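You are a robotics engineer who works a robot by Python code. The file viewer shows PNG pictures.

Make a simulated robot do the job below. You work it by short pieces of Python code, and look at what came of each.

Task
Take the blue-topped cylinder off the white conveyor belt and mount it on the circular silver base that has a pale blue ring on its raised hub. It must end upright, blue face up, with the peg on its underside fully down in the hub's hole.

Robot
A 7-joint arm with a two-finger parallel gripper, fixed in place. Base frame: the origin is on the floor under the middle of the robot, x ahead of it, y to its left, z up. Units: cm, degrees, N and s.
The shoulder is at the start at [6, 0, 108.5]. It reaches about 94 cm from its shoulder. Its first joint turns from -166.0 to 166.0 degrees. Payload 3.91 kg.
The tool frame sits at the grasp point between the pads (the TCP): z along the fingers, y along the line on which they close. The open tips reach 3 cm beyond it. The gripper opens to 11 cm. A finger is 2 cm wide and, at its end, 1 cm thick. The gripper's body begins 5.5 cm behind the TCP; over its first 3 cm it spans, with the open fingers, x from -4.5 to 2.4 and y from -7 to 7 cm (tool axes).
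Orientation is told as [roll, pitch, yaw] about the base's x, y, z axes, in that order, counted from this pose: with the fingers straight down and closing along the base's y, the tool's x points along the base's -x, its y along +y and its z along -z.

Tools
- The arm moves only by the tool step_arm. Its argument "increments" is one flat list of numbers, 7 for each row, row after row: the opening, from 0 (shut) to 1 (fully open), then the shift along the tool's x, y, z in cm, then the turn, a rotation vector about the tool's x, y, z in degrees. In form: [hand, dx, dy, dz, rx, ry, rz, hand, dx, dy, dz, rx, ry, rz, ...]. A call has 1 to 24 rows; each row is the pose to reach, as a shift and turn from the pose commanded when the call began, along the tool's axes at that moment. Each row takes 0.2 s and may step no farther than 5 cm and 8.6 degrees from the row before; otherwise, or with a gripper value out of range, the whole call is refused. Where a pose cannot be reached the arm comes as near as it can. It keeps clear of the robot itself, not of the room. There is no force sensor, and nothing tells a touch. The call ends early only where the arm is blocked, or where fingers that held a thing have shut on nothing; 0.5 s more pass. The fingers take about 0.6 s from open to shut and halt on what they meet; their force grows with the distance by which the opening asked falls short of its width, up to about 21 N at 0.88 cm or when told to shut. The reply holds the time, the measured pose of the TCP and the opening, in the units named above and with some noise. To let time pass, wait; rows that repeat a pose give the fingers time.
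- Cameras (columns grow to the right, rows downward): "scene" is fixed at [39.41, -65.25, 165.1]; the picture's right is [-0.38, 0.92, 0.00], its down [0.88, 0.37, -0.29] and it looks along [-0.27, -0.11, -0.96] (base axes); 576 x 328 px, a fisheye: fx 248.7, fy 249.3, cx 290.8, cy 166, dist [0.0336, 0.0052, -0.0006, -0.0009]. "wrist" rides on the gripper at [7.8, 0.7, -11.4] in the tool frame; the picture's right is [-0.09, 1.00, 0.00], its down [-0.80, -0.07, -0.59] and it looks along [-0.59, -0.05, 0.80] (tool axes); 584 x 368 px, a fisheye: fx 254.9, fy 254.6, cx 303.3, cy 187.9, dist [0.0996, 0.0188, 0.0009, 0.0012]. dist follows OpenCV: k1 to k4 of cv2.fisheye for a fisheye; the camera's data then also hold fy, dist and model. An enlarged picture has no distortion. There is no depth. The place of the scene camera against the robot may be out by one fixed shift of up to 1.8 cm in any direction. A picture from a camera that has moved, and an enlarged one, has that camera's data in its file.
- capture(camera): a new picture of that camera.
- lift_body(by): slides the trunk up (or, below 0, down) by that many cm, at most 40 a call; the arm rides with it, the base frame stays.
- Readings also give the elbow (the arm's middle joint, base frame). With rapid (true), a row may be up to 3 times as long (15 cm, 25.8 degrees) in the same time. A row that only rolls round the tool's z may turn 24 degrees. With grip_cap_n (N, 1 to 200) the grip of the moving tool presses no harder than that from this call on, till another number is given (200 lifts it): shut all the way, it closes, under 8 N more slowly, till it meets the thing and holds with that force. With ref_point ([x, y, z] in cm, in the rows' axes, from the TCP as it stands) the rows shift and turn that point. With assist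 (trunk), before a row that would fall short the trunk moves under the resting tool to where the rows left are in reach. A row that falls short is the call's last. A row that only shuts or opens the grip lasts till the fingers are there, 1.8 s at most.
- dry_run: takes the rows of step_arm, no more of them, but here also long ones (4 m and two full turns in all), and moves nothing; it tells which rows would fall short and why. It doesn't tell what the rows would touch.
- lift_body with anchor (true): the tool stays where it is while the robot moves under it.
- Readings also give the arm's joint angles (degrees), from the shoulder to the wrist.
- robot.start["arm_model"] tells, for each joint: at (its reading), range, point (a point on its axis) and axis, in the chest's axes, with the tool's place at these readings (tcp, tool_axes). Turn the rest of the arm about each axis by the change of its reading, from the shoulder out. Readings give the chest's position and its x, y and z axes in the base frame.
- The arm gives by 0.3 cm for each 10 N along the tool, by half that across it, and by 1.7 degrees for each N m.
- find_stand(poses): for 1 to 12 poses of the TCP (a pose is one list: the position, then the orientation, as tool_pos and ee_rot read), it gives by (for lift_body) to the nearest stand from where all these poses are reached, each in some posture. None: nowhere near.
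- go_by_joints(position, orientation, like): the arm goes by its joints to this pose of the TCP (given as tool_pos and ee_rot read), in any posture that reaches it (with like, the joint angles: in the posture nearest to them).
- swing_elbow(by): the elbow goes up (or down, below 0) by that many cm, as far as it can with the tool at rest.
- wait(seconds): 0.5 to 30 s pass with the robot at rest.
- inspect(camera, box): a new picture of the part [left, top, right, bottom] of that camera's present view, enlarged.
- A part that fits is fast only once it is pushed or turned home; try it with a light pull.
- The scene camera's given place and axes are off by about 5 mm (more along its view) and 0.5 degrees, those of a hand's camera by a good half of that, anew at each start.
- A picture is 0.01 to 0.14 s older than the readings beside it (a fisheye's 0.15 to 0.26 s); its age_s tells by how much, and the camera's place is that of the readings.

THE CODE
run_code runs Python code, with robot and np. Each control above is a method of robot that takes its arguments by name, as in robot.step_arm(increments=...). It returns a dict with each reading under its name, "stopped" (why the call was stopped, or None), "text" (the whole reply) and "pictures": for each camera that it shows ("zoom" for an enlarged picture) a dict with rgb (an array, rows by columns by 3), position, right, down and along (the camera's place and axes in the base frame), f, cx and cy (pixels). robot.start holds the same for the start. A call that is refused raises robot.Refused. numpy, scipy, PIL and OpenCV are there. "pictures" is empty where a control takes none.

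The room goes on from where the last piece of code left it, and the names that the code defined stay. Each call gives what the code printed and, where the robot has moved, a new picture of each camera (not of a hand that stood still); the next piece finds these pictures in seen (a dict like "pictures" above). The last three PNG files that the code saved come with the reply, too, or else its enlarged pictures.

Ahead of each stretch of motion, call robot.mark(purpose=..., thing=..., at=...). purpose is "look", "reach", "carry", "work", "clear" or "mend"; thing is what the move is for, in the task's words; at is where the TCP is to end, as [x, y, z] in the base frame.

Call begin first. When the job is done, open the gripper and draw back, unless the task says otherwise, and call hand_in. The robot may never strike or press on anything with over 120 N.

Request:
begin()

```text
The code runs in /workdir/runs/start0.
time_s: 0.0
tool_pos: [9.44, -47.79, 123.81]
ee_rot: [0.0, 0.0, 0.0]
width: 11.0
joint angles: [92.6, 13.8, 8.5, 82.8, -2.0, 83.6, -84.1]
elbow: [6.14, -12.54, 144.74]
trunk travel left (down, up): [-53.0, 8.0]
chest position: [0.01, 0.09, 108.61]
chest axes: [[1.0, 0.0, 0.0], [0.0, 1.0, 0.0001], [0.0, -0.0001, 1.0]]
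at 0 s; pictures: scene, wrist
```

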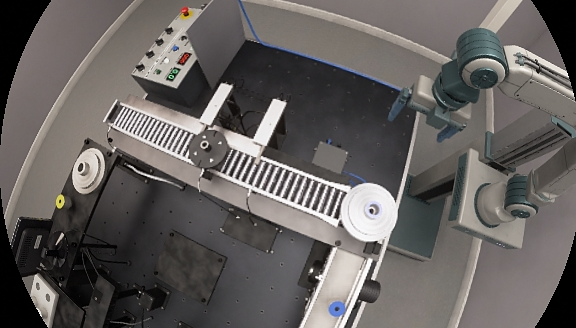

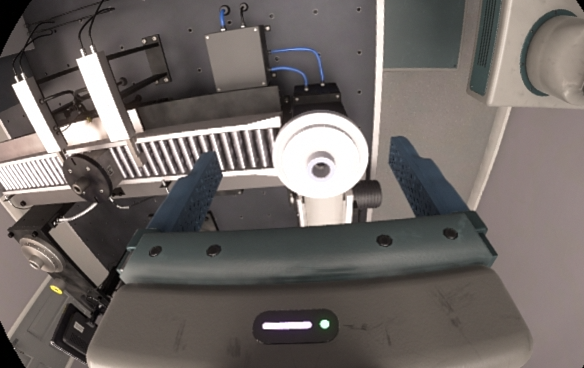

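```python
from PIL import Image
s=robot.start
print({k:v for k,v in s.items() if k not in('pictures',)})
for c,p in s['pictures'].items():
    print(c,{k:v for k,v in p.items() if k!='rgb'})
r=robot.inspect(camera='scene',box=[300,260,390,328]); z1=r['pictures']['zoom']; print({k:v for k,v in z1.items() if k!='rgb'}, z1['rgb'].shape)
r=robot.inspect(camera='scene',box=[325,170,415,250]); z2=r['pictures']['zoom']; print({k:v for k,v in z2.items() if k!='rgb'})
r=robot.inspect(camera='wrist',box=[260,100,390,230]); z3=r['pictures']['zoom']; print({k:v for k,v in z3.items() if k!='rgb'})
print(r['text'])
```

```text
{'stopped': None, 'text': 'time_s: 0.0\ntool_pos: [9.44, -47.79, 123.81]\nee_rot: [0.0, 0.0, 0.0]\nwidth: 11.0\njoint angles: [92.6, 13.8, 8.5, 82.8, -2.0, 83.6, -84.1]\nelbow: [6.14, -12.54, 144.74]\ntrunk travel left (down, up): [-53.0, 8.0]\nchest position: [0.01, 0.09, 108.61]\nchest axes: [[1.0, 0.0, 0.0], [0.0, 1.0, 0.0001], [0.0, -0.0001, 1.0]]', 'time_s': 0.0, 'tool_pos': [9.44, -47.79, 123.81], 'ee_rot': [0.0, 0.0, 0.0], 'width': 11.0, 'joint angles': [92.6, 13.8, 8.5, 82.8, -2.0, 83.6, -84.1], 'elbow': [6.14, -12.54, 144.74], 'trunk travel left (down, up)': [-53.0, 8.0], 'chest position': [0.01, 0.09, 108.61], 'chest axes': [[1.0, 0.0, 0.0], [0.0, 1.0, 0.0001], [0.0, -0.0001, 1.0]], 'arm_model': {'at': [92.63, 13.77, 8.52, 82.8, -2.03, 83.58, -84.13], 'range': [[-164.0, 164.0], [-84.0, 118.0], [-147.0, 147.0], [2.0, 147.0], [-164.0, 164.0], [-115.0, 115.0], [-172.0, 172.0]], 'point': [[6.0, 0.01, -15.99], [6.0, 0.01, 0.01], [5.88, -2.7, 11.08], [5.98, -12.68, 36.03], [7.03, -24.18, 38.53], [9.45, -47.71, 35.87], [9.45, -47.71, 28.87]], 'axis': [[0.0, -0.0001, -1.0], [0.9989, -0.0459, 0.0], [-0.0109, -0.2377, 0.9713], [0.9945, 0.0983, 0.0352], [0.1017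, -0.9885, -0.1117], [0.9948, 0.1023, 0.0], [0.0, -0.0001, -1.0]], 'slides': [False, False, False, False, False, False, False], 'tcp': [9.45, -47.71, 15.37], 'tool_axes': [[-1.0, -0.0001, 0.0], [-0.0001, 1.0, -0.0001], [0.0, -0.0001, -1.0]]}}
scene {'position': array([ 39.41, -65.25, 165.1 ]), 'right': array([-0.3834,  0.9236,  0.    ]), 'down': array([ 0.8834,  0.3667, -0.2917]), 'along': array([-0.2694, -0.1118, -0.9565]), 'f': 248.7, 'cx': 290.8, 'cy': 166.0, 'fy': 249.3, 'dist': array([ 0.0336,  0.0052, -0.0006, -0.0009]), 'model': 'fisheye', 'age_s': 0.198}
wrist {'position': array([  1.66, -47.19, 135.13]), 'right': array([ 0.0881,  0.9961, -0.0011]), 'down': array([ 0.8003, -0.0701,  0.5955]), 'along': array([ 0.5931, -0.0533, -0.8034]), 'f': 254.9, 'cx': 303.3, 'cy': 187.9, 'fy': 254.6, 'dist': array([0.0996, 0.0188, 0.0009, 0.0012]), 'model': 'fisheye', 'age_s': 0.232}
{'position': array([ 39.41, -65.25, 165.1 ]), 'right': array([-0.3834,  0.9236,  0.    ]), 'down': array([ 0.8834,  0.3667, -0.2917]), 'along': array([-0.2694, -0.1118, -0.9565]), 'f': 1290.2, 'cx': -50.0, 'cy': -476.0, 'age_s': 0.198} (576, 576, 3)
{'position': array([ 39.41, -65.25, 165.1 ]), 'right': array([-0.3834,  0.9236,  0.    ]), 'down': array([ 0.8834,  0.3667, -0.2917]), 'along': array([-0.2694, -0.1118, -0.9565]), 'f': 1362.1, 'cx': -188.5, 'cy': 18.9, 'age_s': 0.198}
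{'position': array([  1.66, -47.19, 135.13]), 'right': array([ 0.0881,  0.9961, -0.0011]), 'down': array([ 0.8003, -0.0701,  0.5955]), 'along': array([ 0.5931, -0.0533, -0.8034]), 'f': 1089.3, 'cx': 191.6, 'cy': 397.7, 'age_s': 0.232}
4.27 times; it has an f, cx and cy of its own
at 0 s; pictures: 002_zoom.png, 003_zoom.png, 004_zoom.png
```

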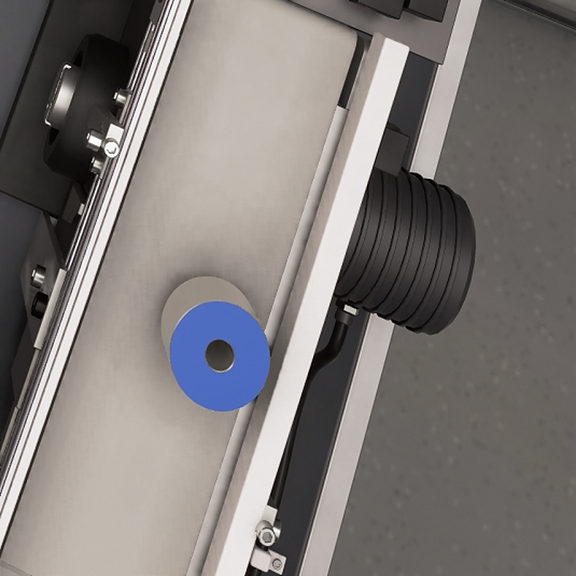

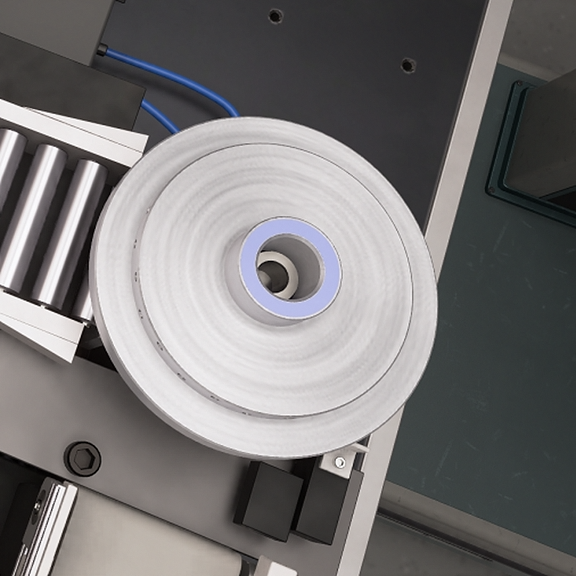

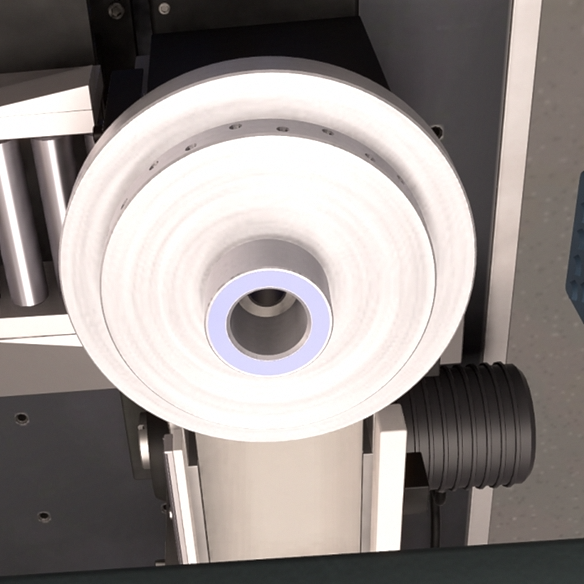

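```python
import cv2
from scipy.spatial.transform import Rotation as R
from scipy.optimize import least_squares
def ray(p,uv):
    uv=np.atleast_2d(np.array(uv,float))
    if p.get('model')=='fisheye':
        K=np.array([[p['f'],0,p['cx']],[0,p['fy'],p['cy']],[0,0,1]])
        n=cv2.fisheye.undistortPoints(uv.reshape(-1,1,2),K,np.array(p['dist'],float)).reshape(-1,2)
    else:
        n=(uv-[p['cx'],p['cy']])/p['f']
    d=n[:,:1]*p['right']+n[:,1:]*p['down']+p['along']
    return d/np.linalg.norm(d,axis=1,keepdims=True)
def proj(p,X):
    X=np.atleast_2d(np.array(X,float))-p['position']
    c=np.stack([X@p['right'],X@p['down'],X@p['along']],1)
    n=c[:,:2]/c[:,2:]
    if p.get('model')=='fisheye':
        K=np.array([[p['f'],0,p['cx']],[0,p['fy'],p['cy']],[0,0,1]])
        return cv2.fisheye.distortPoints(n.reshape(-1,1,2),K,np.array(p['dist'],float)).reshape(-1,2)
    return n*p['f']+[p['cx'],p['cy']]
def tri(obs):
    A=np.zeros((3,3));b=np.zeros(3)
    for p,uv in obs:
        d=ray(p,uv)[0];M=np.eye(3)-np.outer(d,d);A+=M;b+=M@p['position']
    X=np.linalg.solve(A,b)
    res=[np.linalg.norm(np.cross(X-p['position'],ray(p,uv)[0])) for p,uv in obs]
    return X,res
def onz(p,uv,z):
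    d=ray(p,uv);t=(z-p['position'][2])/d[:,2]
    return p['position']+d*t[:,None]
print(tri([(z2,(290,268)),(z3,(269,322))]))
print('bolt',tri([(z2,(275,16)),(z3,(269,322))]))
r=robot.inspect(camera='scene',box=[312,283,362,328]); z4=r['pictures']['zoom']
r=robot.inspect(camera='scene',box=[260,160,430,328]); z5=r['pictures']['zoom']
r=robot.inspect(camera='scene',box=[20,130,150,270]); z6=r['pictures']['zoom']
```

```text
(array([ 23.93693675, -46.75676401, 100.19942411]), [np.float64(0.5174691232235589), np.float64(0.5174691232235508)])
bolt (array([ 16.75797805, -50.05771766, 110.2387302 ]), [np.float64(3.598669702454661), np.float64(3.5986697024546563)])
at 0 s; pictures: 005_zoom.png, 006_zoom.png, 007_zoom.png
```

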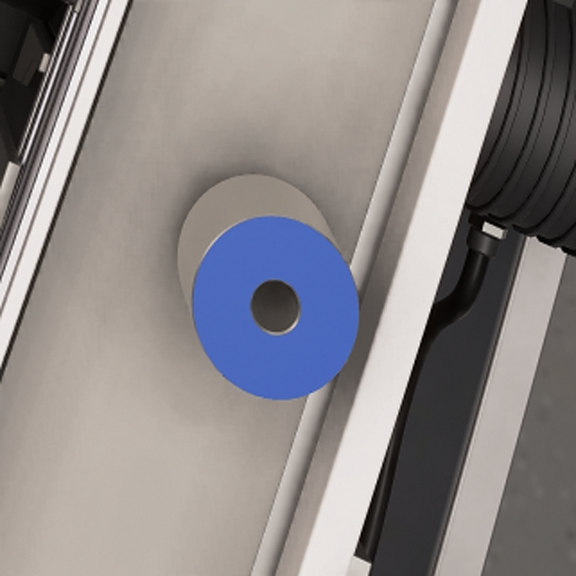

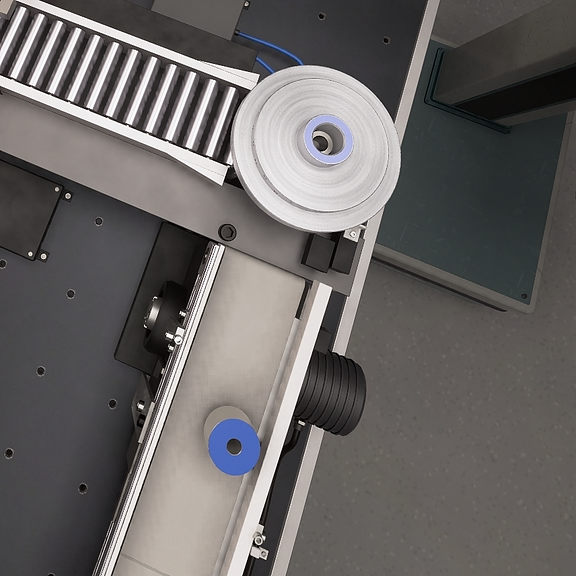

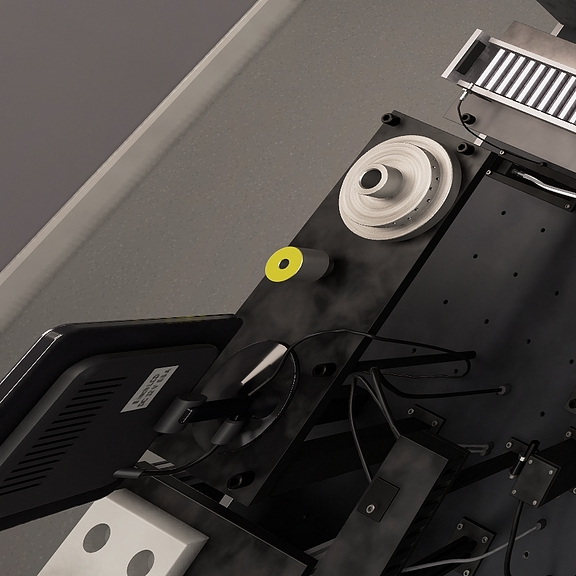

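```python
def contour(mask,seed=None):
    cs,h=cv2.findContours(mask.astype(np.uint8),cv2.RETR_CCOMP,cv2.CHAIN_APPROX_NONE)
    idx=[i for i in range(len(cs)) if h[0][i][3]==-1]
    i=max(idx,key=lambda i:cv2.contourArea(cs[i]))
    ch=[j for j in range(len(cs)) if h[0][j][3]==i]
    inner=max(ch,key=lambda j:cv2.contourArea(cs[j])) if ch else None
    return cs[i].reshape(-1,2).astype(float),(cs[inner].reshape(-1,2).astype(float) if inner is not None else None)
def circ(P):
    A=np.c_[2*P[:,:2],np.ones(len(P))];b=(P[:,:2]**2).sum(1)
    s=np.linalg.lstsq(A,b,rcond=None)[0];r=np.sqrt(s[2]+s[0]**2+s[1]**2)
    return s[:2].round(2),round(2*r,2),round(np.std(np.linalg.norm(P[:,:2]-s[:2],axis=1)),3)
def bm(p,t):
    a=p['rgb'].astype(int);return (a[...,2]-a[...,0])>t
for nm,p,t in(('cyl',z4,50),('hub s',z2,18),('hub w',z3,12)):
    o,i=contour(bm(p,t))
    for z in (96,98,100,102):
        print(nm,z,circ(onz(p,o,z)),circ(onz(p,i,z)))
print('rail corner',tri([(z5,(331,287)),(z3,(401,404))]))
print('rail corner',tri([(z5,(314,282)),(z3,(375,408))]))
r=robot.inspect(camera='scene',box=[45,185,80,220]); z7=r['pictures']['zoom']
r=robot.inspect(camera='wrist',box=[35,265,85,315]); z8=r['pictures']['zoom']
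r=robot.inspect(camera='wrist',box=[285,170,390,240]); z9=r['pictures']['zoom']
```

```text
cyl 96 (array([ 52.68, -46.07]), np.float64(4.55), np.float64(0.027)) (array([ 52.69, -46.07]), np.float64(1.43), np.float64(0.012))
cyl 98 (array([ 52.3 , -46.62]), np.float64(4.42), np.float64(0.026)) (array([ 52.3 , -46.63]), np.float64(1.38), np.float64(0.012))
cyl 100 (array([ 51.91, -47.18]), np.float64(4.29), np.float64(0.026)) (array([ 51.92, -47.18]), np.float64(1.34), np.float64(0.011))
cyl 102 (array([ 51.53, -47.73]), np.float64(4.16), np.float64(0.025)) (array([ 51.54, -47.74]), np.float64(1.3), np.float64(0.011))
hub s 96 (array([ 22.78, -46.14]), np.float64(4.89), np.float64(0.022)) (array([ 22.78, -46.14]), np.float64(3.51), np.float64(0.018))
hub s 98 (array([ 23.26, -46.69]), np.float64(4.75), np.float64(0.021)) (array([ 23.26, -46.7 ]), np.float64(3.41), np.float64(0.017))
hub s 100 (array([ 23.74, -47.25]), np.float64(4.6), np.float64(0.02)) (array([ 23.75, -47.25]), np.float64(3.31), np.float64(0.017))
hub s 102 (array([ 24.22, -47.8 ]), np.float64(4.46), np.float64(0.02)) (array([ 24.23, -47.8 ]), np.float64(3.21), np.float64(0.016))
hub w 96 (array([ 26.96, -46.19]), np.float64(5.19), np.float64(0.027)) (array([ 26.95, -46.19]), np.float64(3.78), np.float64(0.024))
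hub w 98 (array([ 25.66, -46.24]), np.float64(4.93), np.float64(0.025)) (array([ 25.66, -46.24]), np.float64(3.59), np.float64(0.023))
hub w 100 (array([ 24.37, -46.29]), np.float64(4.66), np.float64(0.024)) (array([ 24.37, -46.29]), np.float64(3.4), np.float64(0.022))
hub w 102 (array([ 23.08, -46.34]), np.float64(4.4), np.float64(0.023)) (array([ 23.08, -46.34]), np.float64(3.2), np.float64(0.02))
rail corner (array([ 36.11792022, -39.64171033,  90.16295722]), [np.float64(0.19739954097994603), np.float64(0.19739954097993392)])
rail corner (array([ 36.36232055, -41.14198981,  89.91983743]), [np.float64(0.4054763502073779), np.float64(0.40547635020738015)])
at 0 s; pictures: 008_zoom.png, 009_zoom.png, 010_zoom.png
```

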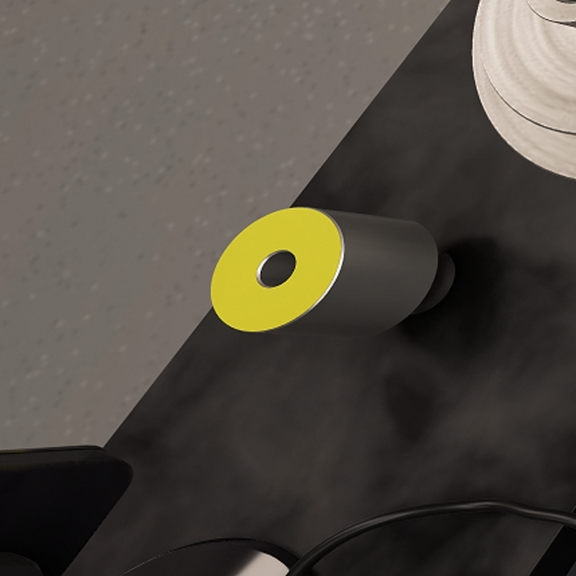

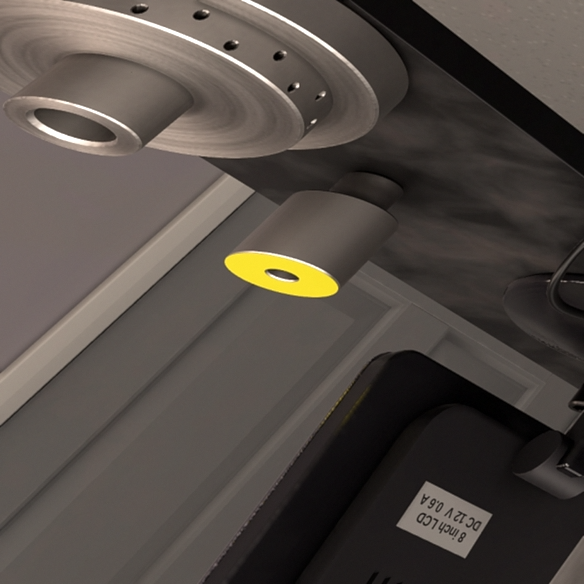

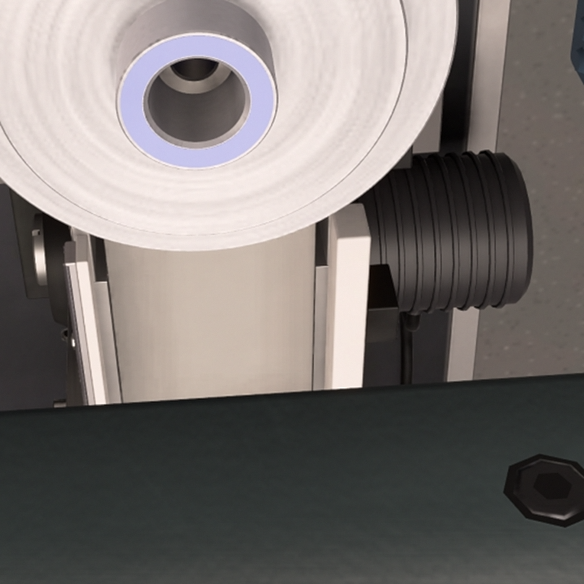

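```python
R0=np.diag([-1.,1,-1])
def Rof(rpy): return R.from_euler('xyz',rpy,degrees=True).as_matrix()@R0
cmd={'p':np.array(s['tool_pos'],float),'R':Rof(s['ee_rot']),'h':1.0}
def rows_for(pts,Rs,hs):
    out=[]
    for p,Rm,h in zip(pts,Rs,hs):
        out+= [float(h)]+list(cmd['R'].T@(p-cmd['p']))+list(R.from_matrix(cmd['R'].T@Rm).as_rotvec(degrees=True))
    return [float(x) for x in out]
def run(pts,Rs,hs,**kw):
    r=robot.step_arm(increments=rows_for(pts,Rs,hs),**kw)
    cmd.update(p=np.array(pts[-1],float),R=Rs[-1],h=hs[-1])
    print(r['text']); 
    if r['stopped']: print('STOPPED',r['stopped'])
    return r
def plan(ctrl,n,rpy=None,h=None):
    # Bezier path through control points, eased in and out along its length
    from math import comb
    C=np.array([cmd['p']]+[list(c) for c in ctrl],float);k=len(C)-1
    u=np.linspace(0,1,400)
    B=sum(comb(k,i)*(u**i*(1-u)**(k-i))[:,None]*C[i] for i in range(k+1))
    L=np.r_[0,np.cumsum(np.linalg.norm(np.diff(B,axis=0),axis=1))]+u*1e-9
    t=np.arange(1,n+1)/n; e=3*t**2-2*t**3
    pts=np.stack([np.interp(e*L[-1],L,B[:,j]) for j in range(3)],1)
    R1=cmd['R'] if rpy is None else Rof(rpy)
    rv=R.from_matrix(cmd['R'].T@R1).as_rotvec()
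    Rs=[cmd['R']@R.from_rotvec(rv*x).as_matrix() for x in e]
    h1=cmd['h'] if h is None else h
    hs=[cmd['h']+(h1-cmd['h'])*x for x in e]
    return pts,Rs,hs
print(robot.find_stand(poses=[[52.7,-46,93.5,0,0,0],[24,-46.5,103,0,0,0],[24,-46.5,110,0,0,0]]))
P=plan([(30,-46.5,118),(43,-46,107.5)],13,h=0.75)
print(robot.dry_run(increments=rows_for(*P))['text'])
robot.mark(purpose='reach',thing='blue-topped cylinder',at=[43,-46,107.5])
r1=run(*P)
r=robot.inspect(camera='scene',box=[312,283,362,328]); z10=r['pictures']['zoom']
o,i=contour(bm(z10,50)); print(circ(onz(z10,o,96)))
w=robot.capture(camera='wrist')['pictures']['wrist']
uv=proj(w,[52.7,-46,93])[0];print(uv)
z11=robot.inspect(camera='wrist',box=[int(uv[0]-50),int(uv[1]-50),int(uv[0]+50),int(uv[1]+50)])['pictures']['zoom']
```

```text
{'stopped': None, 'text': 'by: 0.0', 'by': 0.0, 'pictures': {}}
every row is in reach
time_s: 3.0
tool_pos: [42.94, -46.01, 107.69]
ee_rot: [0.0, 0.0, -0.2]
width: 8.31
joint angles: [60.7, 36.2, 15.3, 75.6, -9.5, 69.5, -44.7]
elbow: [19.31, -21.96, 137.1]
joints allow a turn about the tool's z of: [250.0, -150.0]
trunk travel left (down, up): [-53.0, 8.0]
chest position: [0.02, 0.09, 108.58]
chest axes: [[1.0, 0.0, -0.0001], [0.0, 1.0, 0.0001], [0.0001, -0.0001, 1.0]]
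(array([ 52.68, -46.07]), np.float64(4.55), np.float64(0.027))
[309.97847095 177.70200747]
at 3 s; pictures: scene, wrist, 014_zoom.png, 016_zoom.png
```

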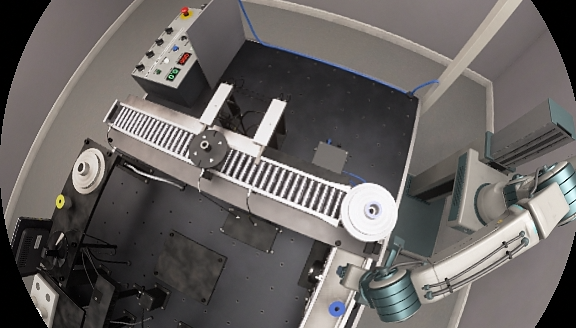

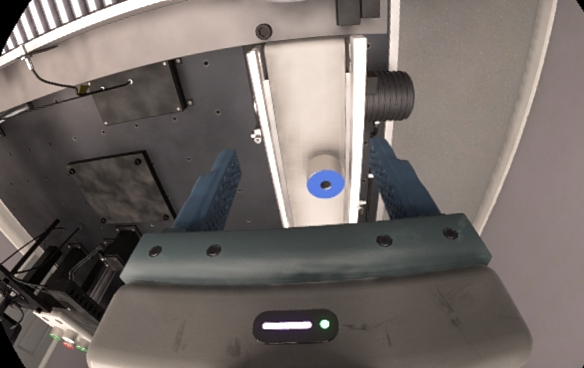

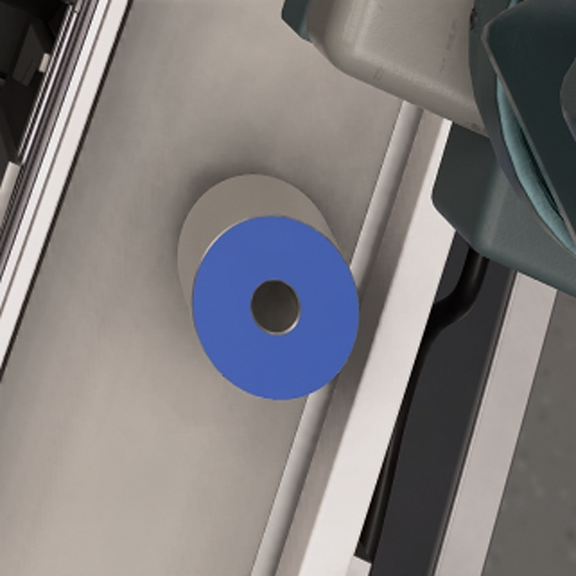

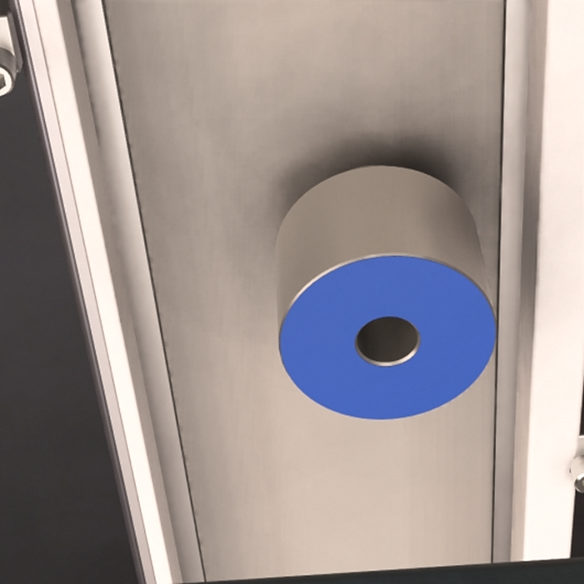

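```python
o,i=contour(bm(z11,50))
o2,i2=contour(bm(z10,50))
for z in (93,94,95,96,97):
    print(z,'w',circ(onz(z11,o,z)),'s',circ(onz(z10,o2,z)))
w0=s['pictures']['wrist']; w1=w
z12=robot.inspect(camera='wrist',box=[320,0,420,100])['pictures']['zoom']
z13=robot.inspect(camera='wrist',box=[225,10,325,110])['pictures']['zoom']
z14=robot.inspect(camera='wrist',box=[190,130,290,230])['pictures']['zoom']
```

```text
93 w (array([ 54.  , -44.09]), np.float64(4.53), np.float64(0.06)) s (array([ 53.26, -45.24]), np.float64(4.74), np.float64(0.028))
94 w (array([ 53.28, -44.13]), np.float64(4.36), np.float64(0.058)) s (array([ 53.07, -45.51]), np.float64(4.68), np.float64(0.028))
95 w (array([ 52.55, -44.18]), np.float64(4.18), np.float64(0.055)) s (array([ 52.87, -45.79]), np.float64(4.61), np.float64(0.028))
96 w (array([ 51.83, -44.22]), np.float64(4.01), np.float64(0.053)) s (array([ 52.68, -46.07]), np.float64(4.55), np.float64(0.027))
97 w (array([ 51.1 , -44.27]), np.float64(3.83), np.float64(0.051)) s (array([ 52.49, -46.35]), np.float64(4.48), np.float64(0.027))
at 3 s; pictures: 018_zoom.png, 019_zoom.png, 020_zoom.png
```

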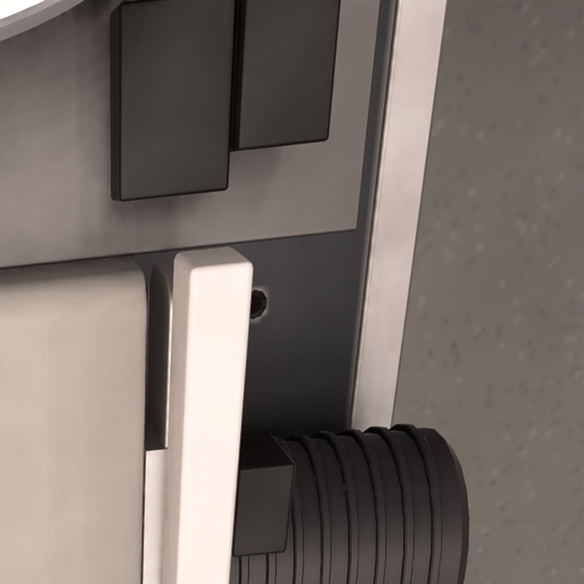

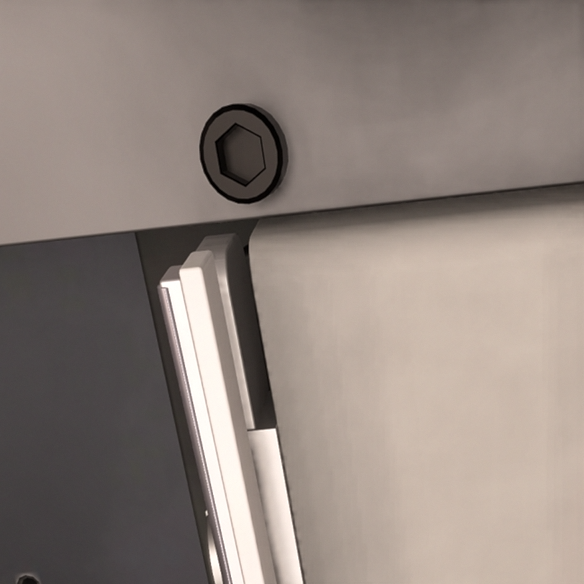

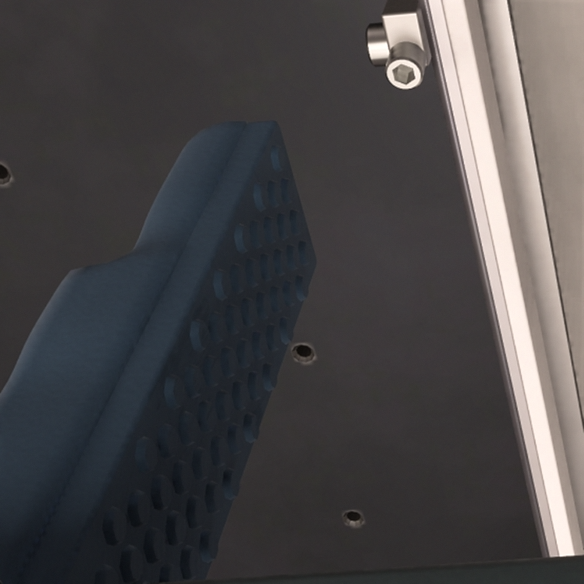

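```python
F={'stripR':((z9,(316,266)),(z12,(146,450)),(z1,(337,106))),
'stripL':((z9,(107,281)),(z13,(276,429)),None),
'railO':((z9,(369,237)),(z12,(252,263)),(z1,(409,45))),
'railI':((z9,(338,238)),(z12,(189,268)),(z1,(385,38)))}
for k,(a,b,c) in F.items():
    X,res=tri([a,b]);print(k,X.round(2),np.round(res,2))
    if c: print('   scene at that z',onz(c[0],c[1],X[2]).round(2),(X-onz(c[0],c[1],X[2])).round(2))
for p,oo in((z11,o),(z10,o2)):
    Q=onz(p,oo,93.5)[:,:2].astype(np.float32);print(cv2.fitEllipse(Q*100))
im=z11['rgb'].copy()
for q in o: im[int(q[1]),int(q[0])]=(255,0,0)
th=np.linspace(0,2*np.pi,90)
def ring(c,d,z): return np.c_[c[0]+d/2*np.cos(th),c[1]+d/2*np.sin(th),np.full(len(th),z)]
def draw(im,p,X,col):
    for q in proj(p,X): cv2.circle(im,(int(round(q[0])),int(round(q[1]))),1,col,-1)
for z,col in((93,(0,255,0)),(90,(255,255,0)),(89,(0,255,255))): draw(im,z11,ring((54,-44.09),4.55,z),col)
Image.fromarray(im).resize((1168,1168)).save('a.png')
```

```text
stripR [ 41.55 -40.86  87.59] [0.16 0.16]
   scene at that z [[ 40.41 -41.69  87.59]] [[1.13 0.83 0.  ]]
stripL [ 41.7  -50.25  87.38] [0.19 0.19]
railO [ 37.33 -39.15  91.02] [0.17 0.17]
   scene at that z [[ 36.03 -40.09  91.02]] [[1.3  0.94 0.  ]]
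railI [ 37.31 -40.44  90.95] [0.12 0.12]
   scene at that z [[ 36.18 -41.36  90.95]] [[1.13 0.91 0.  ]]
((5363.80810546875, -4410.9033203125), (429.38494873046875, 461.8061218261719), 3.4120755195617676)
((5316.28955078125, -4537.50341796875), (463.4272766113281, 478.3546447753906), 22.897262573242188)
at 3 s; pictures: a.png
```

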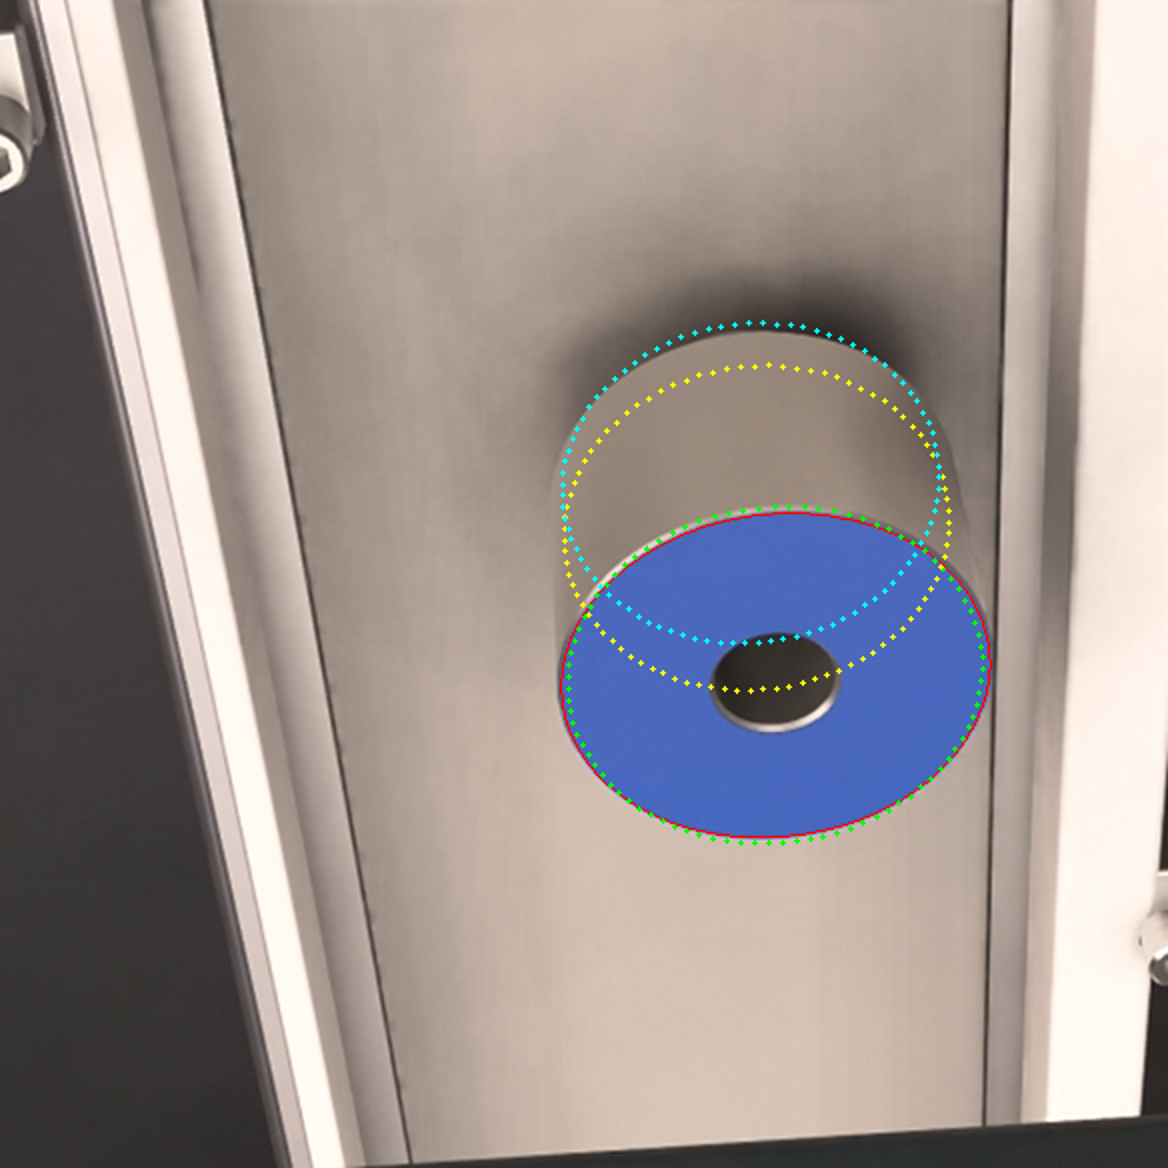

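```python
def nrm(a,b):
    n=np.array([np.tan(np.radians(a)),np.tan(np.radians(b)),1.]);return n/np.linalg.norm(n)
def onplane(p,uv,c,n):
    d=ray(p,uv);t=((c-p['position'])@n)/(d@n);return p['position']+d*t[:,None]
def fitc(p,uv,D,x0):
    f=lambda x: np.linalg.norm(onplane(p,uv,x[:3],nrm(*x[3:5]))-x[:3],axis=1)-D/2
    q=least_squares(f,x0,loss='soft_l1',f_scale=0.02);return q.x.round(2),np.std(q.fun).round(4)
for D in (4.6,4.7,4.8,4.9):
    print(D,'w',fitc(z11,o,D,[54,-44,93,3,0]),'s',fitc(z10,o2,D,[53,-45,93,3,0]))
oh,ih=contour(bm(z3,12)); oh2,ih2=contour(bm(z2,18))
print('hub w',fitc(z3,oh,4.66,[24,-46,100,0,0]),fitc(z3,ih,3.4,[24,-46,100,0,0]))
print('hub s',fitc(z2,oh2,4.66,[24,-46,100,0,0]),fitc(z2,ih2,3.4,[24,-46,100,0,0]))
def pn(p,a,b): n=np.cross(ray(p,a)[0],ray(p,b)[0]);return n/np.linalg.norm(n)
nL=pn(z11,(104,2),(204,578)); nR=pn(z11,(504.5,2),(492,560))
d=np.cross(nL,nR);d/=np.linalg.norm(d)*np.sign(d[0]);print('belt dir',d,np.degrees(np.arcsin(d[2])))
nL2=pn(z5,(222,260),(121,574)); nR2=pn(z5,(297,320),(221,574))
for a,b in((nL,nL2),(nR,nR2)):
    d=np.cross(a,b);d/=np.linalg.norm(d)*np.sign(d[0]);print('belt dir',d,np.degrees(np.arcsin(d[2])))
```

```text
4.6 w (array([ 53.58, -44.11,  93.6 ,   5.21,   0.3 ]), np.float64(0.0069)) s (array([ 52.72, -46.02,  95.82,   4.97,  -0.25]), np.float64(0.0075))
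4.7 w (array([ 53.98, -44.09,  93.05,   5.21,   0.3 ]), np.float64(0.007)) s (array([ 53.01, -45.6 ,  94.32,   4.97,  -0.25]), np.float64(0.0077))
4.8 w (array([ 54.39, -44.06,  92.49,   5.21,   0.3 ]), np.float64(0.0072)) s (array([ 53.3 , -45.18,  92.81,   4.97,  -0.25]), np.float64(0.0078))
4.9 w (array([ 54.79, -44.04,  91.94,   5.21,   0.3 ]), np.float64(0.0073)) s (array([ 53.59, -44.77,  91.3 ,   4.97,  -0.25]), np.float64(0.008))
hub w (array([ 24.6 , -46.29,  99.63,  -1.92,  -1.26]), np.float64(0.0121)) (array([ 24.71, -46.28,  99.46,  -2.35,  -1.44]), np.float64(0.0124))
hub s (array([ 23.57, -47.05,  99.29,  -2.44,  -2.  ]), np.float64(0.0127)) (array([ 23.29, -46.73,  98.11,  -1.73,  -2.1 ]), np.float64(0.0138))
belt dir [ 9.97018029e-01  1.12386000e-04 -7.71688832e-02] -4.425851436819801
belt dir [0.99986726 0.01327421 0.00944789] 0.5413323048224629
belt dir [ 0.99709592 -0.02191169  0.07293567] 4.182620267458583
at 3 s; pictures: none, as the robot has not moved
```

```python
n=nrm(5.1,0.0); top=np.array([54.3,-44.07,92.6])
tgt=top+n*5.2
robot.mark(purpose='reach',thing='blue-topped cylinder',at=[float(x) for x in tgt.round(1)])
r2=run(*plan([top+n*11+[-1,0,0],tgt],9,rpy=[0,5.1,0],h=0.64))
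w2=robot.capture(camera='wrist')['pictures']['wrist']
uv=proj(w2,top)[0];print(uv)
z15=robot.inspect(camera='wrist',box=[int(uv[0]-55),int(uv[1]-65),int(uv[0]+55),int(uv[1]+45)])['pictures']['zoom']
z16=robot.inspect(camera='wrist',box=[200,30,410,240])['pictures']['zoom']
o3,i3=contour(bm(z15,50))
for D in (4.6,4.7,4.8,4.9):
    print(D,'w1',fitc(z11,o,D,[54,-44,93,3,0]),'w2',fitc(z15,o3,D,[54,-44,93,3,0]))
```

```text
time_s: 5.1
tool_pos: [54.74, -44.05, 97.76]
ee_rot: [-0.1, 5.1, 0.2]
width: 7.22
joint angles: [46.7, 54.7, 12.1, 57.5, -13.8, 72.9, -34.8]
elbow: [29.4, -23.35, 127.71]
joints allow a turn about the tool's z of: [230.0, -150.0]
trunk travel left (down, up): [-53.0, 8.0]
chest position: [0.03, 0.09, 108.58]
chest axes: [[1.0, 0.0, -0.0002], [0.0, 1.0, 0.0001], [0.0002, -0.0001, 1.0]]
[301.93183298 139.40232021]
4.6 w1 (array([ 53.58, -44.11,  93.6 ,   5.21,   0.3 ]), np.float64(0.0069)) w2 (array([ 54.37, -44.02,  92.9 ,   5.21,   0.4 ]), np.float64(0.0041))
4.7 w1 (array([ 53.98, -44.09,  93.05,   5.21,   0.3 ]), np.float64(0.007)) w2 (array([ 54.51, -44.04,  92.53,   5.21,   0.4 ]), np.float64(0.0042))
4.8 w1 (array([ 54.39, -44.06,  92.49,   5.21,   0.3 ]), np.float64(0.0072)) w2 (array([ 54.65, -44.05,  92.16,   5.21,   0.4 ]), np.float64(0.0043))
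4.9 w1 (array([ 54.79, -44.04,  91.94,   5.21,   0.3 ]), np.float64(0.0073)) w2 (array([ 54.79, -44.07,  91.79,   5.21,   0.4 ]), np.float64(0.0044))
at 5 s; pictures: scene, wrist, 023_zoom.png, 024_zoom.png
```

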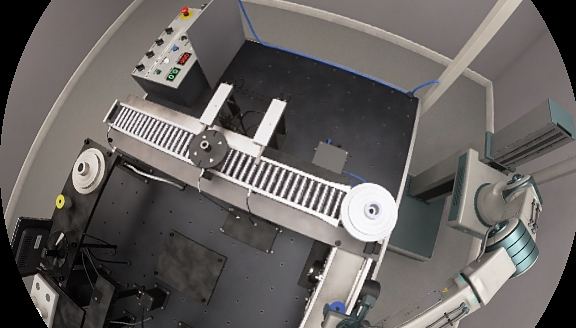

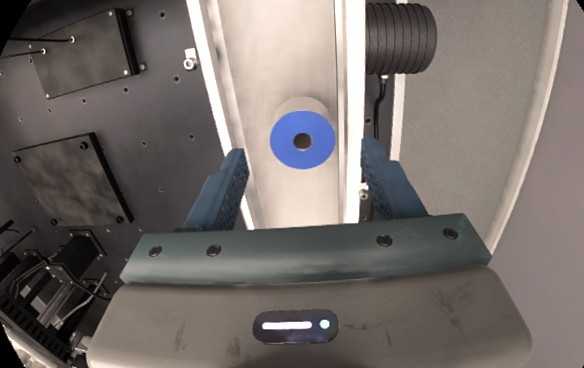

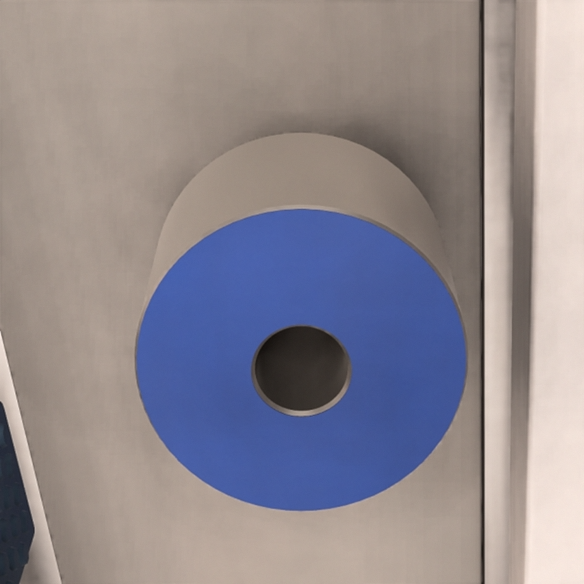

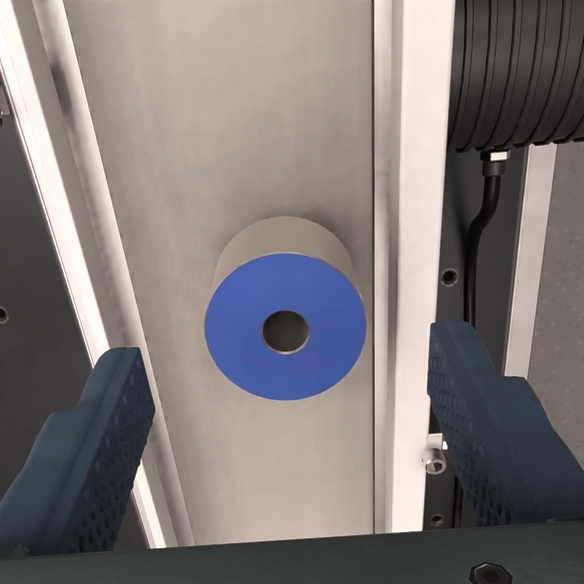

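```python
def totool(r,X): return (np.atleast_2d(X)-np.array(r['tool_pos']))@Rof(r['ee_rot'])
Rt=Rof(r2['ee_rot']);pt=np.array(r2['tool_pos'])
print(totool(r2,z16['position']))
for zt in (2.6,2.8,3,3.2):
    print(zt,totool(r2,onplane(z16,[(139,347),(155,410),(431,323),(428,388)],pt+Rt[:,2]*zt,Rt[:,2])).round(2).tolist())
top=np.array([54.79,-44.06,91.85]); n=nrm(5.15,0.3)
def ring3(c,n,d):
    a=np.cross(n,[0,1,0]);a/=np.linalg.norm(a);b=np.cross(n,a)
    return c+d/2*(np.cos(th)[:,None]*a+np.sin(th)[:,None]*b)
ims=[]
for p in (z11,z15):
    im=p['rgb'].copy()
    for L,col in((3.5,(255,0,0)),(4,(0,255,0)),(4.5,(255,255,0))): draw(im,p,ring3(top-n*L,n,5.0),col)
    ims.append(im)
Image.fromarray(np.hstack(ims)).save('a.png')
for dz in (1.5,2,2.5,3):
    c=top-n*dz
    print(dz,'w2',onplane(z16,[(455,0),(435,300)],c,n).round(2).tolist(),'w1',onplane(z12,[(252,263),(232,580)],c,n).round(2).tolist(),onplane(z11,[(573,555)],c,n).round(2).tolist(),'w0',onplane(z9,[(369,237),(361,385)],c,n).round(2).tolist())
```

```text
[[  7.91744738   0.78397061 -11.46294539]]
2.6 [[0.97, -3.57, 2.6], [-0.94, -3.58, 2.6], [0.98, 3.75, 2.6], [-0.89, 3.77, 2.6]]
2.8 [[0.87, -3.63, 2.8], [-1.06, -3.64, 2.8], [0.89, 3.79, 2.8], [-1.01, 3.81, 2.8]]
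3 [[0.77, -3.7, 3.0], [-1.19, -3.7, 3.0], [0.79, 3.84, 3.0], [-1.14, 3.85, 3.0]]
3.2 [[0.67, -3.76, 3.2], [-1.31, -3.76, 3.2], [0.69, 3.88, 3.2], [-1.27, 3.89, 3.2]]
1.5 w2 [[46.78, -39.17, 91.04], [54.64, -39.21, 90.33]] w1 [[37.27, -39.18, 91.9], [43.99, -39.06, 91.29]] [[64.46, -39.01, 89.45]] w0 [[36.53, -39.48, 91.97], [45.59, -39.45, 91.15]]
2 w2 [[46.75, -39.06, 90.54], [54.82, -39.1, 89.81]] w1 [[37.31, -39.06, 91.39], [44.16, -38.95, 90.77]] [[65.0, -38.89, 88.89]] w0 [[36.97, -39.39, 91.42], [46.14, -39.36, 90.6]]
2.5 w2 [[46.73, -38.96, 90.04], [55.0, -39.0, 89.29]] w1 [[37.35, -38.95, 90.88], [44.32, -38.83, 90.26]] [[65.55, -38.78, 88.34]] w0 [[37.4, -39.29, 90.88], [46.69, -39.26, 90.04]]
3 w2 [[46.7, -38.85, 89.54], [55.18, -38.89, 88.78]] w1 [[37.39, -38.83, 90.38], [44.49, -38.72, 89.74]] [[66.1, -38.66, 87.79]] w0 [[37.84, -39.19, 90.34], [47.24, -39.16, 89.49]]
at 5 s; pictures: a.png
```

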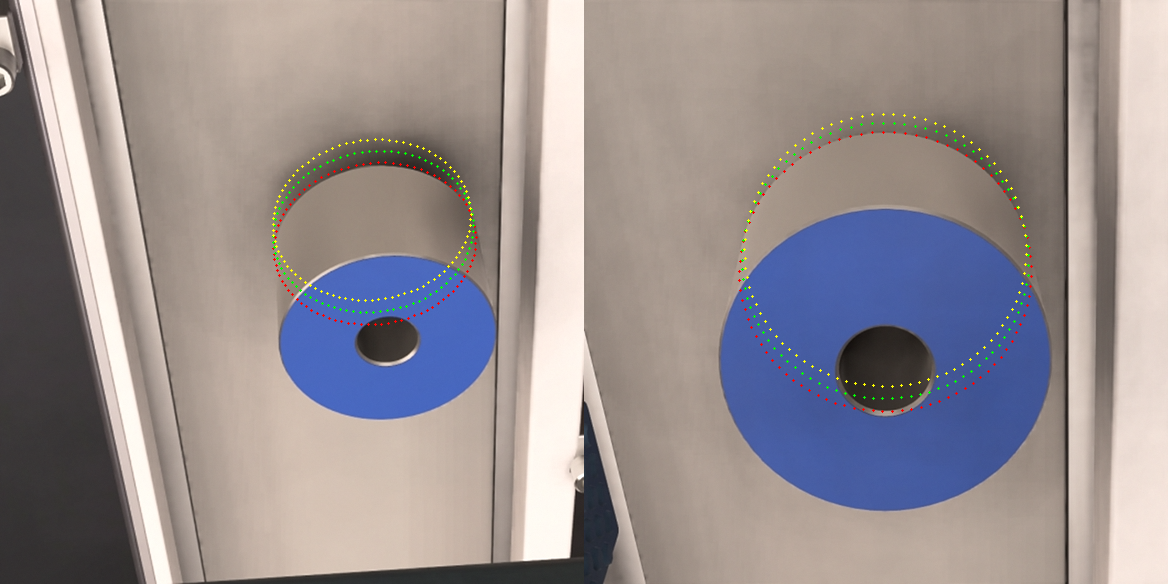

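```python
tgt=top+n*0.8+[0,-0.06,0]
robot.mark(purpose='reach',thing='blue-topped cylinder',at=[float(x) for x in tgt.round(1)])
pts,Rs,hs=plan([tgt+n*3,tgt],5,rpy=[-0.2,5.15,0],h=0.57)
r3=run(list(pts)+[pts[-1]],Rs+[Rs[-1]],hs+[0.0])
z17=robot.inspect(camera='wrist',box=[220,90,385,255])['pictures']['zoom']
```

```text
time_s: 7.4
tool_pos: [55.09, -44.21, 92.54]
ee_rot: [0.0, 5.2, 0.2]
width: 4.88
joint angles: [46.2, 58.8, 11.4, 58.0, -14.1, 68.3, -34.3]
elbow: [30.36, -24.55, 124.96]
joints allow a turn about the tool's z of: [230.0, -150.0]
trunk travel left (down, up): [-53.0, 8.0]
chest position: [0.02, 0.09, 108.58]
chest axes: [[1.0, 0.0002, -0.0001], [-0.0002, 1.0, 0.0], [0.0001, 0.0, 1.0]]
at 7 s; pictures: scene, wrist, 027_zoom.png
```

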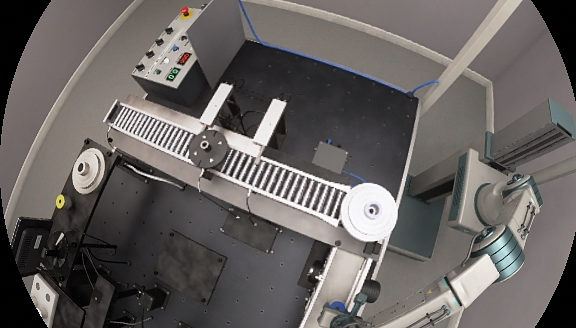

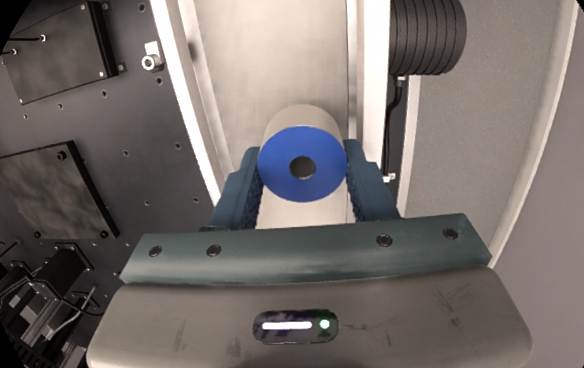

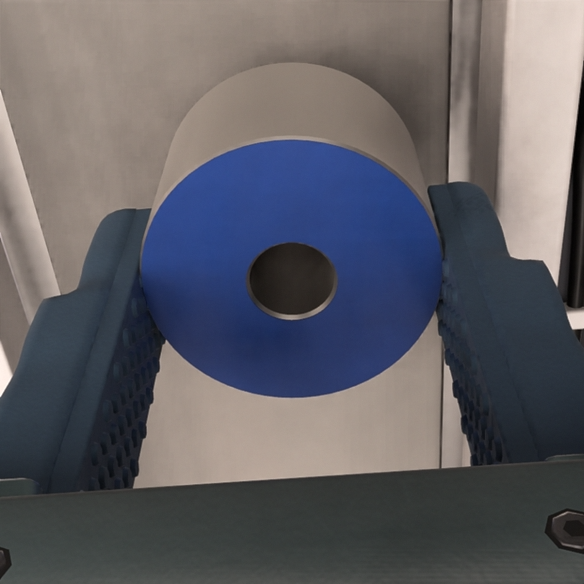

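```python
from scipy.ndimage import map_coordinates, gaussian_filter
def refine(p,c,n,D,chan,sign,w=6,m=180,keep=None):
    # sub-pixel edge points round a projected circle
    t=np.linspace(0,2*np.pi,m,endpoint=False)
    a=np.cross(n,[0,1,0]);a/=np.linalg.norm(a);b=np.cross(n,a)
    U=proj(p,c+D/2*(np.cos(t)[:,None]*a+np.sin(t)[:,None]*b));c0=U.mean(0)
    g=gaussian_filter(chan.astype(float),0.9);out=[]
    ss=np.arange(-w,w+.01,.1)
    for u in U:
        d=(u-c0)/np.linalg.norm(u-c0);q=u+ss[:,None]*d
        if q.min()<1 or q[:,0].max()>g.shape[1]-2 or q[:,1].max()>g.shape[0]-2: continue
        v=np.gradient(map_coordinates(g,[q[:,1],q[:,0]],order=3,prefilter=False))*sign
        out.append(q[np.argmax(v)])
    return np.array(out)
def blue(p):
    a=p['rgb'].astype(float);return (a[...,2]-a[...,1])
def fit2(p,D,x0,chan,sign,w=6):
    x=np.array(x0,float)
    for k in range(3):
        e=refine(p,x[:3],nrm(*x[3:]),D,chan,sign,w if k==0 else 3)
        f=lambda x: np.linalg.norm(onplane(p,e,x[:3],nrm(*x[3:5]))-x[:3],axis=1)-D/2
        q=least_squares(f,x,loss='cauchy',f_scale=0.01);x=q.x
    return x.round(2),np.median(abs(q.fun)).round(4)
def cylpose(p,r):
    oo,_=contour(blue(p)>25)
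    x0,_=fitc(p,oo,4.9,list(np.array(r['tool_pos'])-[0,0,0.8])+[r['ee_rot'][1],-r['ee_rot'][0]])
    x,e=fit2(p,4.9,x0,blue(p),-1)
    # tool pose from the camera's own pose
    return x,e,totool(r,x[:3]).round(2),np.degrees(nrm(*x[3:])@Rof(r['ee_rot']))[:2].round(2)
print(cylpose(z17,r3))
print('w',fit2(z3,4.66,[24.6,-46.29,99.63,-1.9,-1.3],blue(z3),-1),fit2(z3,3.4,[24.6,-46.29,99.63,-1.9,-1.3],blue(z3),1))
print('s',fit2(z2,4.66,[23.57,-47.05,99.29,-1.9,-1.3],blue(z2),-1))
pw=np.array([(100,285),(437,280),(268,134),(150,178),(385,175),(120,355),(415,358)],float)
ps=np.array([(138,270),(413,290),(262,143),(290,416),(170,185),(380,375),(370,193),(180,372)],float)
for p,pp in((z3,pw),(z2,ps)):
    x0,e=fitc(p,pp,13.2,[24.6,-46.3,96.5,0,0]);print(x0,e)
gray=lambda p:p['rgb'].astype(float).mean(2)
from scipy.ndimage import gaussian_laplace
x0,e=fitc(z2,ps,13.2,[24.6,-46.3,96.5,0,0])
print(fit2(z2,13.2,x0,gray(z2),-1,5))
x0,e=fitc(z3,pw,13.2,[24.6,-46.3,96.5,0,0])
x,e=fit2(z3,13.2,x0,gray(z3),-1,6);print(x,e)
im=z3['rgb'].copy();draw(im,z3,ring3(x[:3],nrm(*x[3:]),13.2),(255,0,0));Image.fromarray(im).save('a.png')
```

```text
(array([ 5.473e+01, -4.423e+01,  9.226e+01,  4.900e+00,  7.000e-02]), np.float64(0.001), array([[ 0.33, -0.02,  0.31]]), array([0.3 , 0.05]))
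w (array([ 24.46, -46.3 ,  99.85,  -2.02,  -1.4 ]), np.float64(0.002)) (array([ 25.05, -46.27,  98.93,  -2.07,  -1.24]), np.float64(0.0025))
s (array([ 23.62, -47.11,  99.5 ,  -2.04,  -1.97]), np.float64(0.0021))
[ 24.19 -46.25  98.27  -3.78  -3.42] 0.0036
[ 23.84 -47.07  97.28   5.52  -2.1 ] 0.0604
(array([ 23.82, -47.16,  97.59,  -2.18,  -1.76]), np.float64(0.0028))
[ 24.12 -46.18  98.46  -2.79  -3.93] 0.0217
at 7 s; pictures: a.png
```

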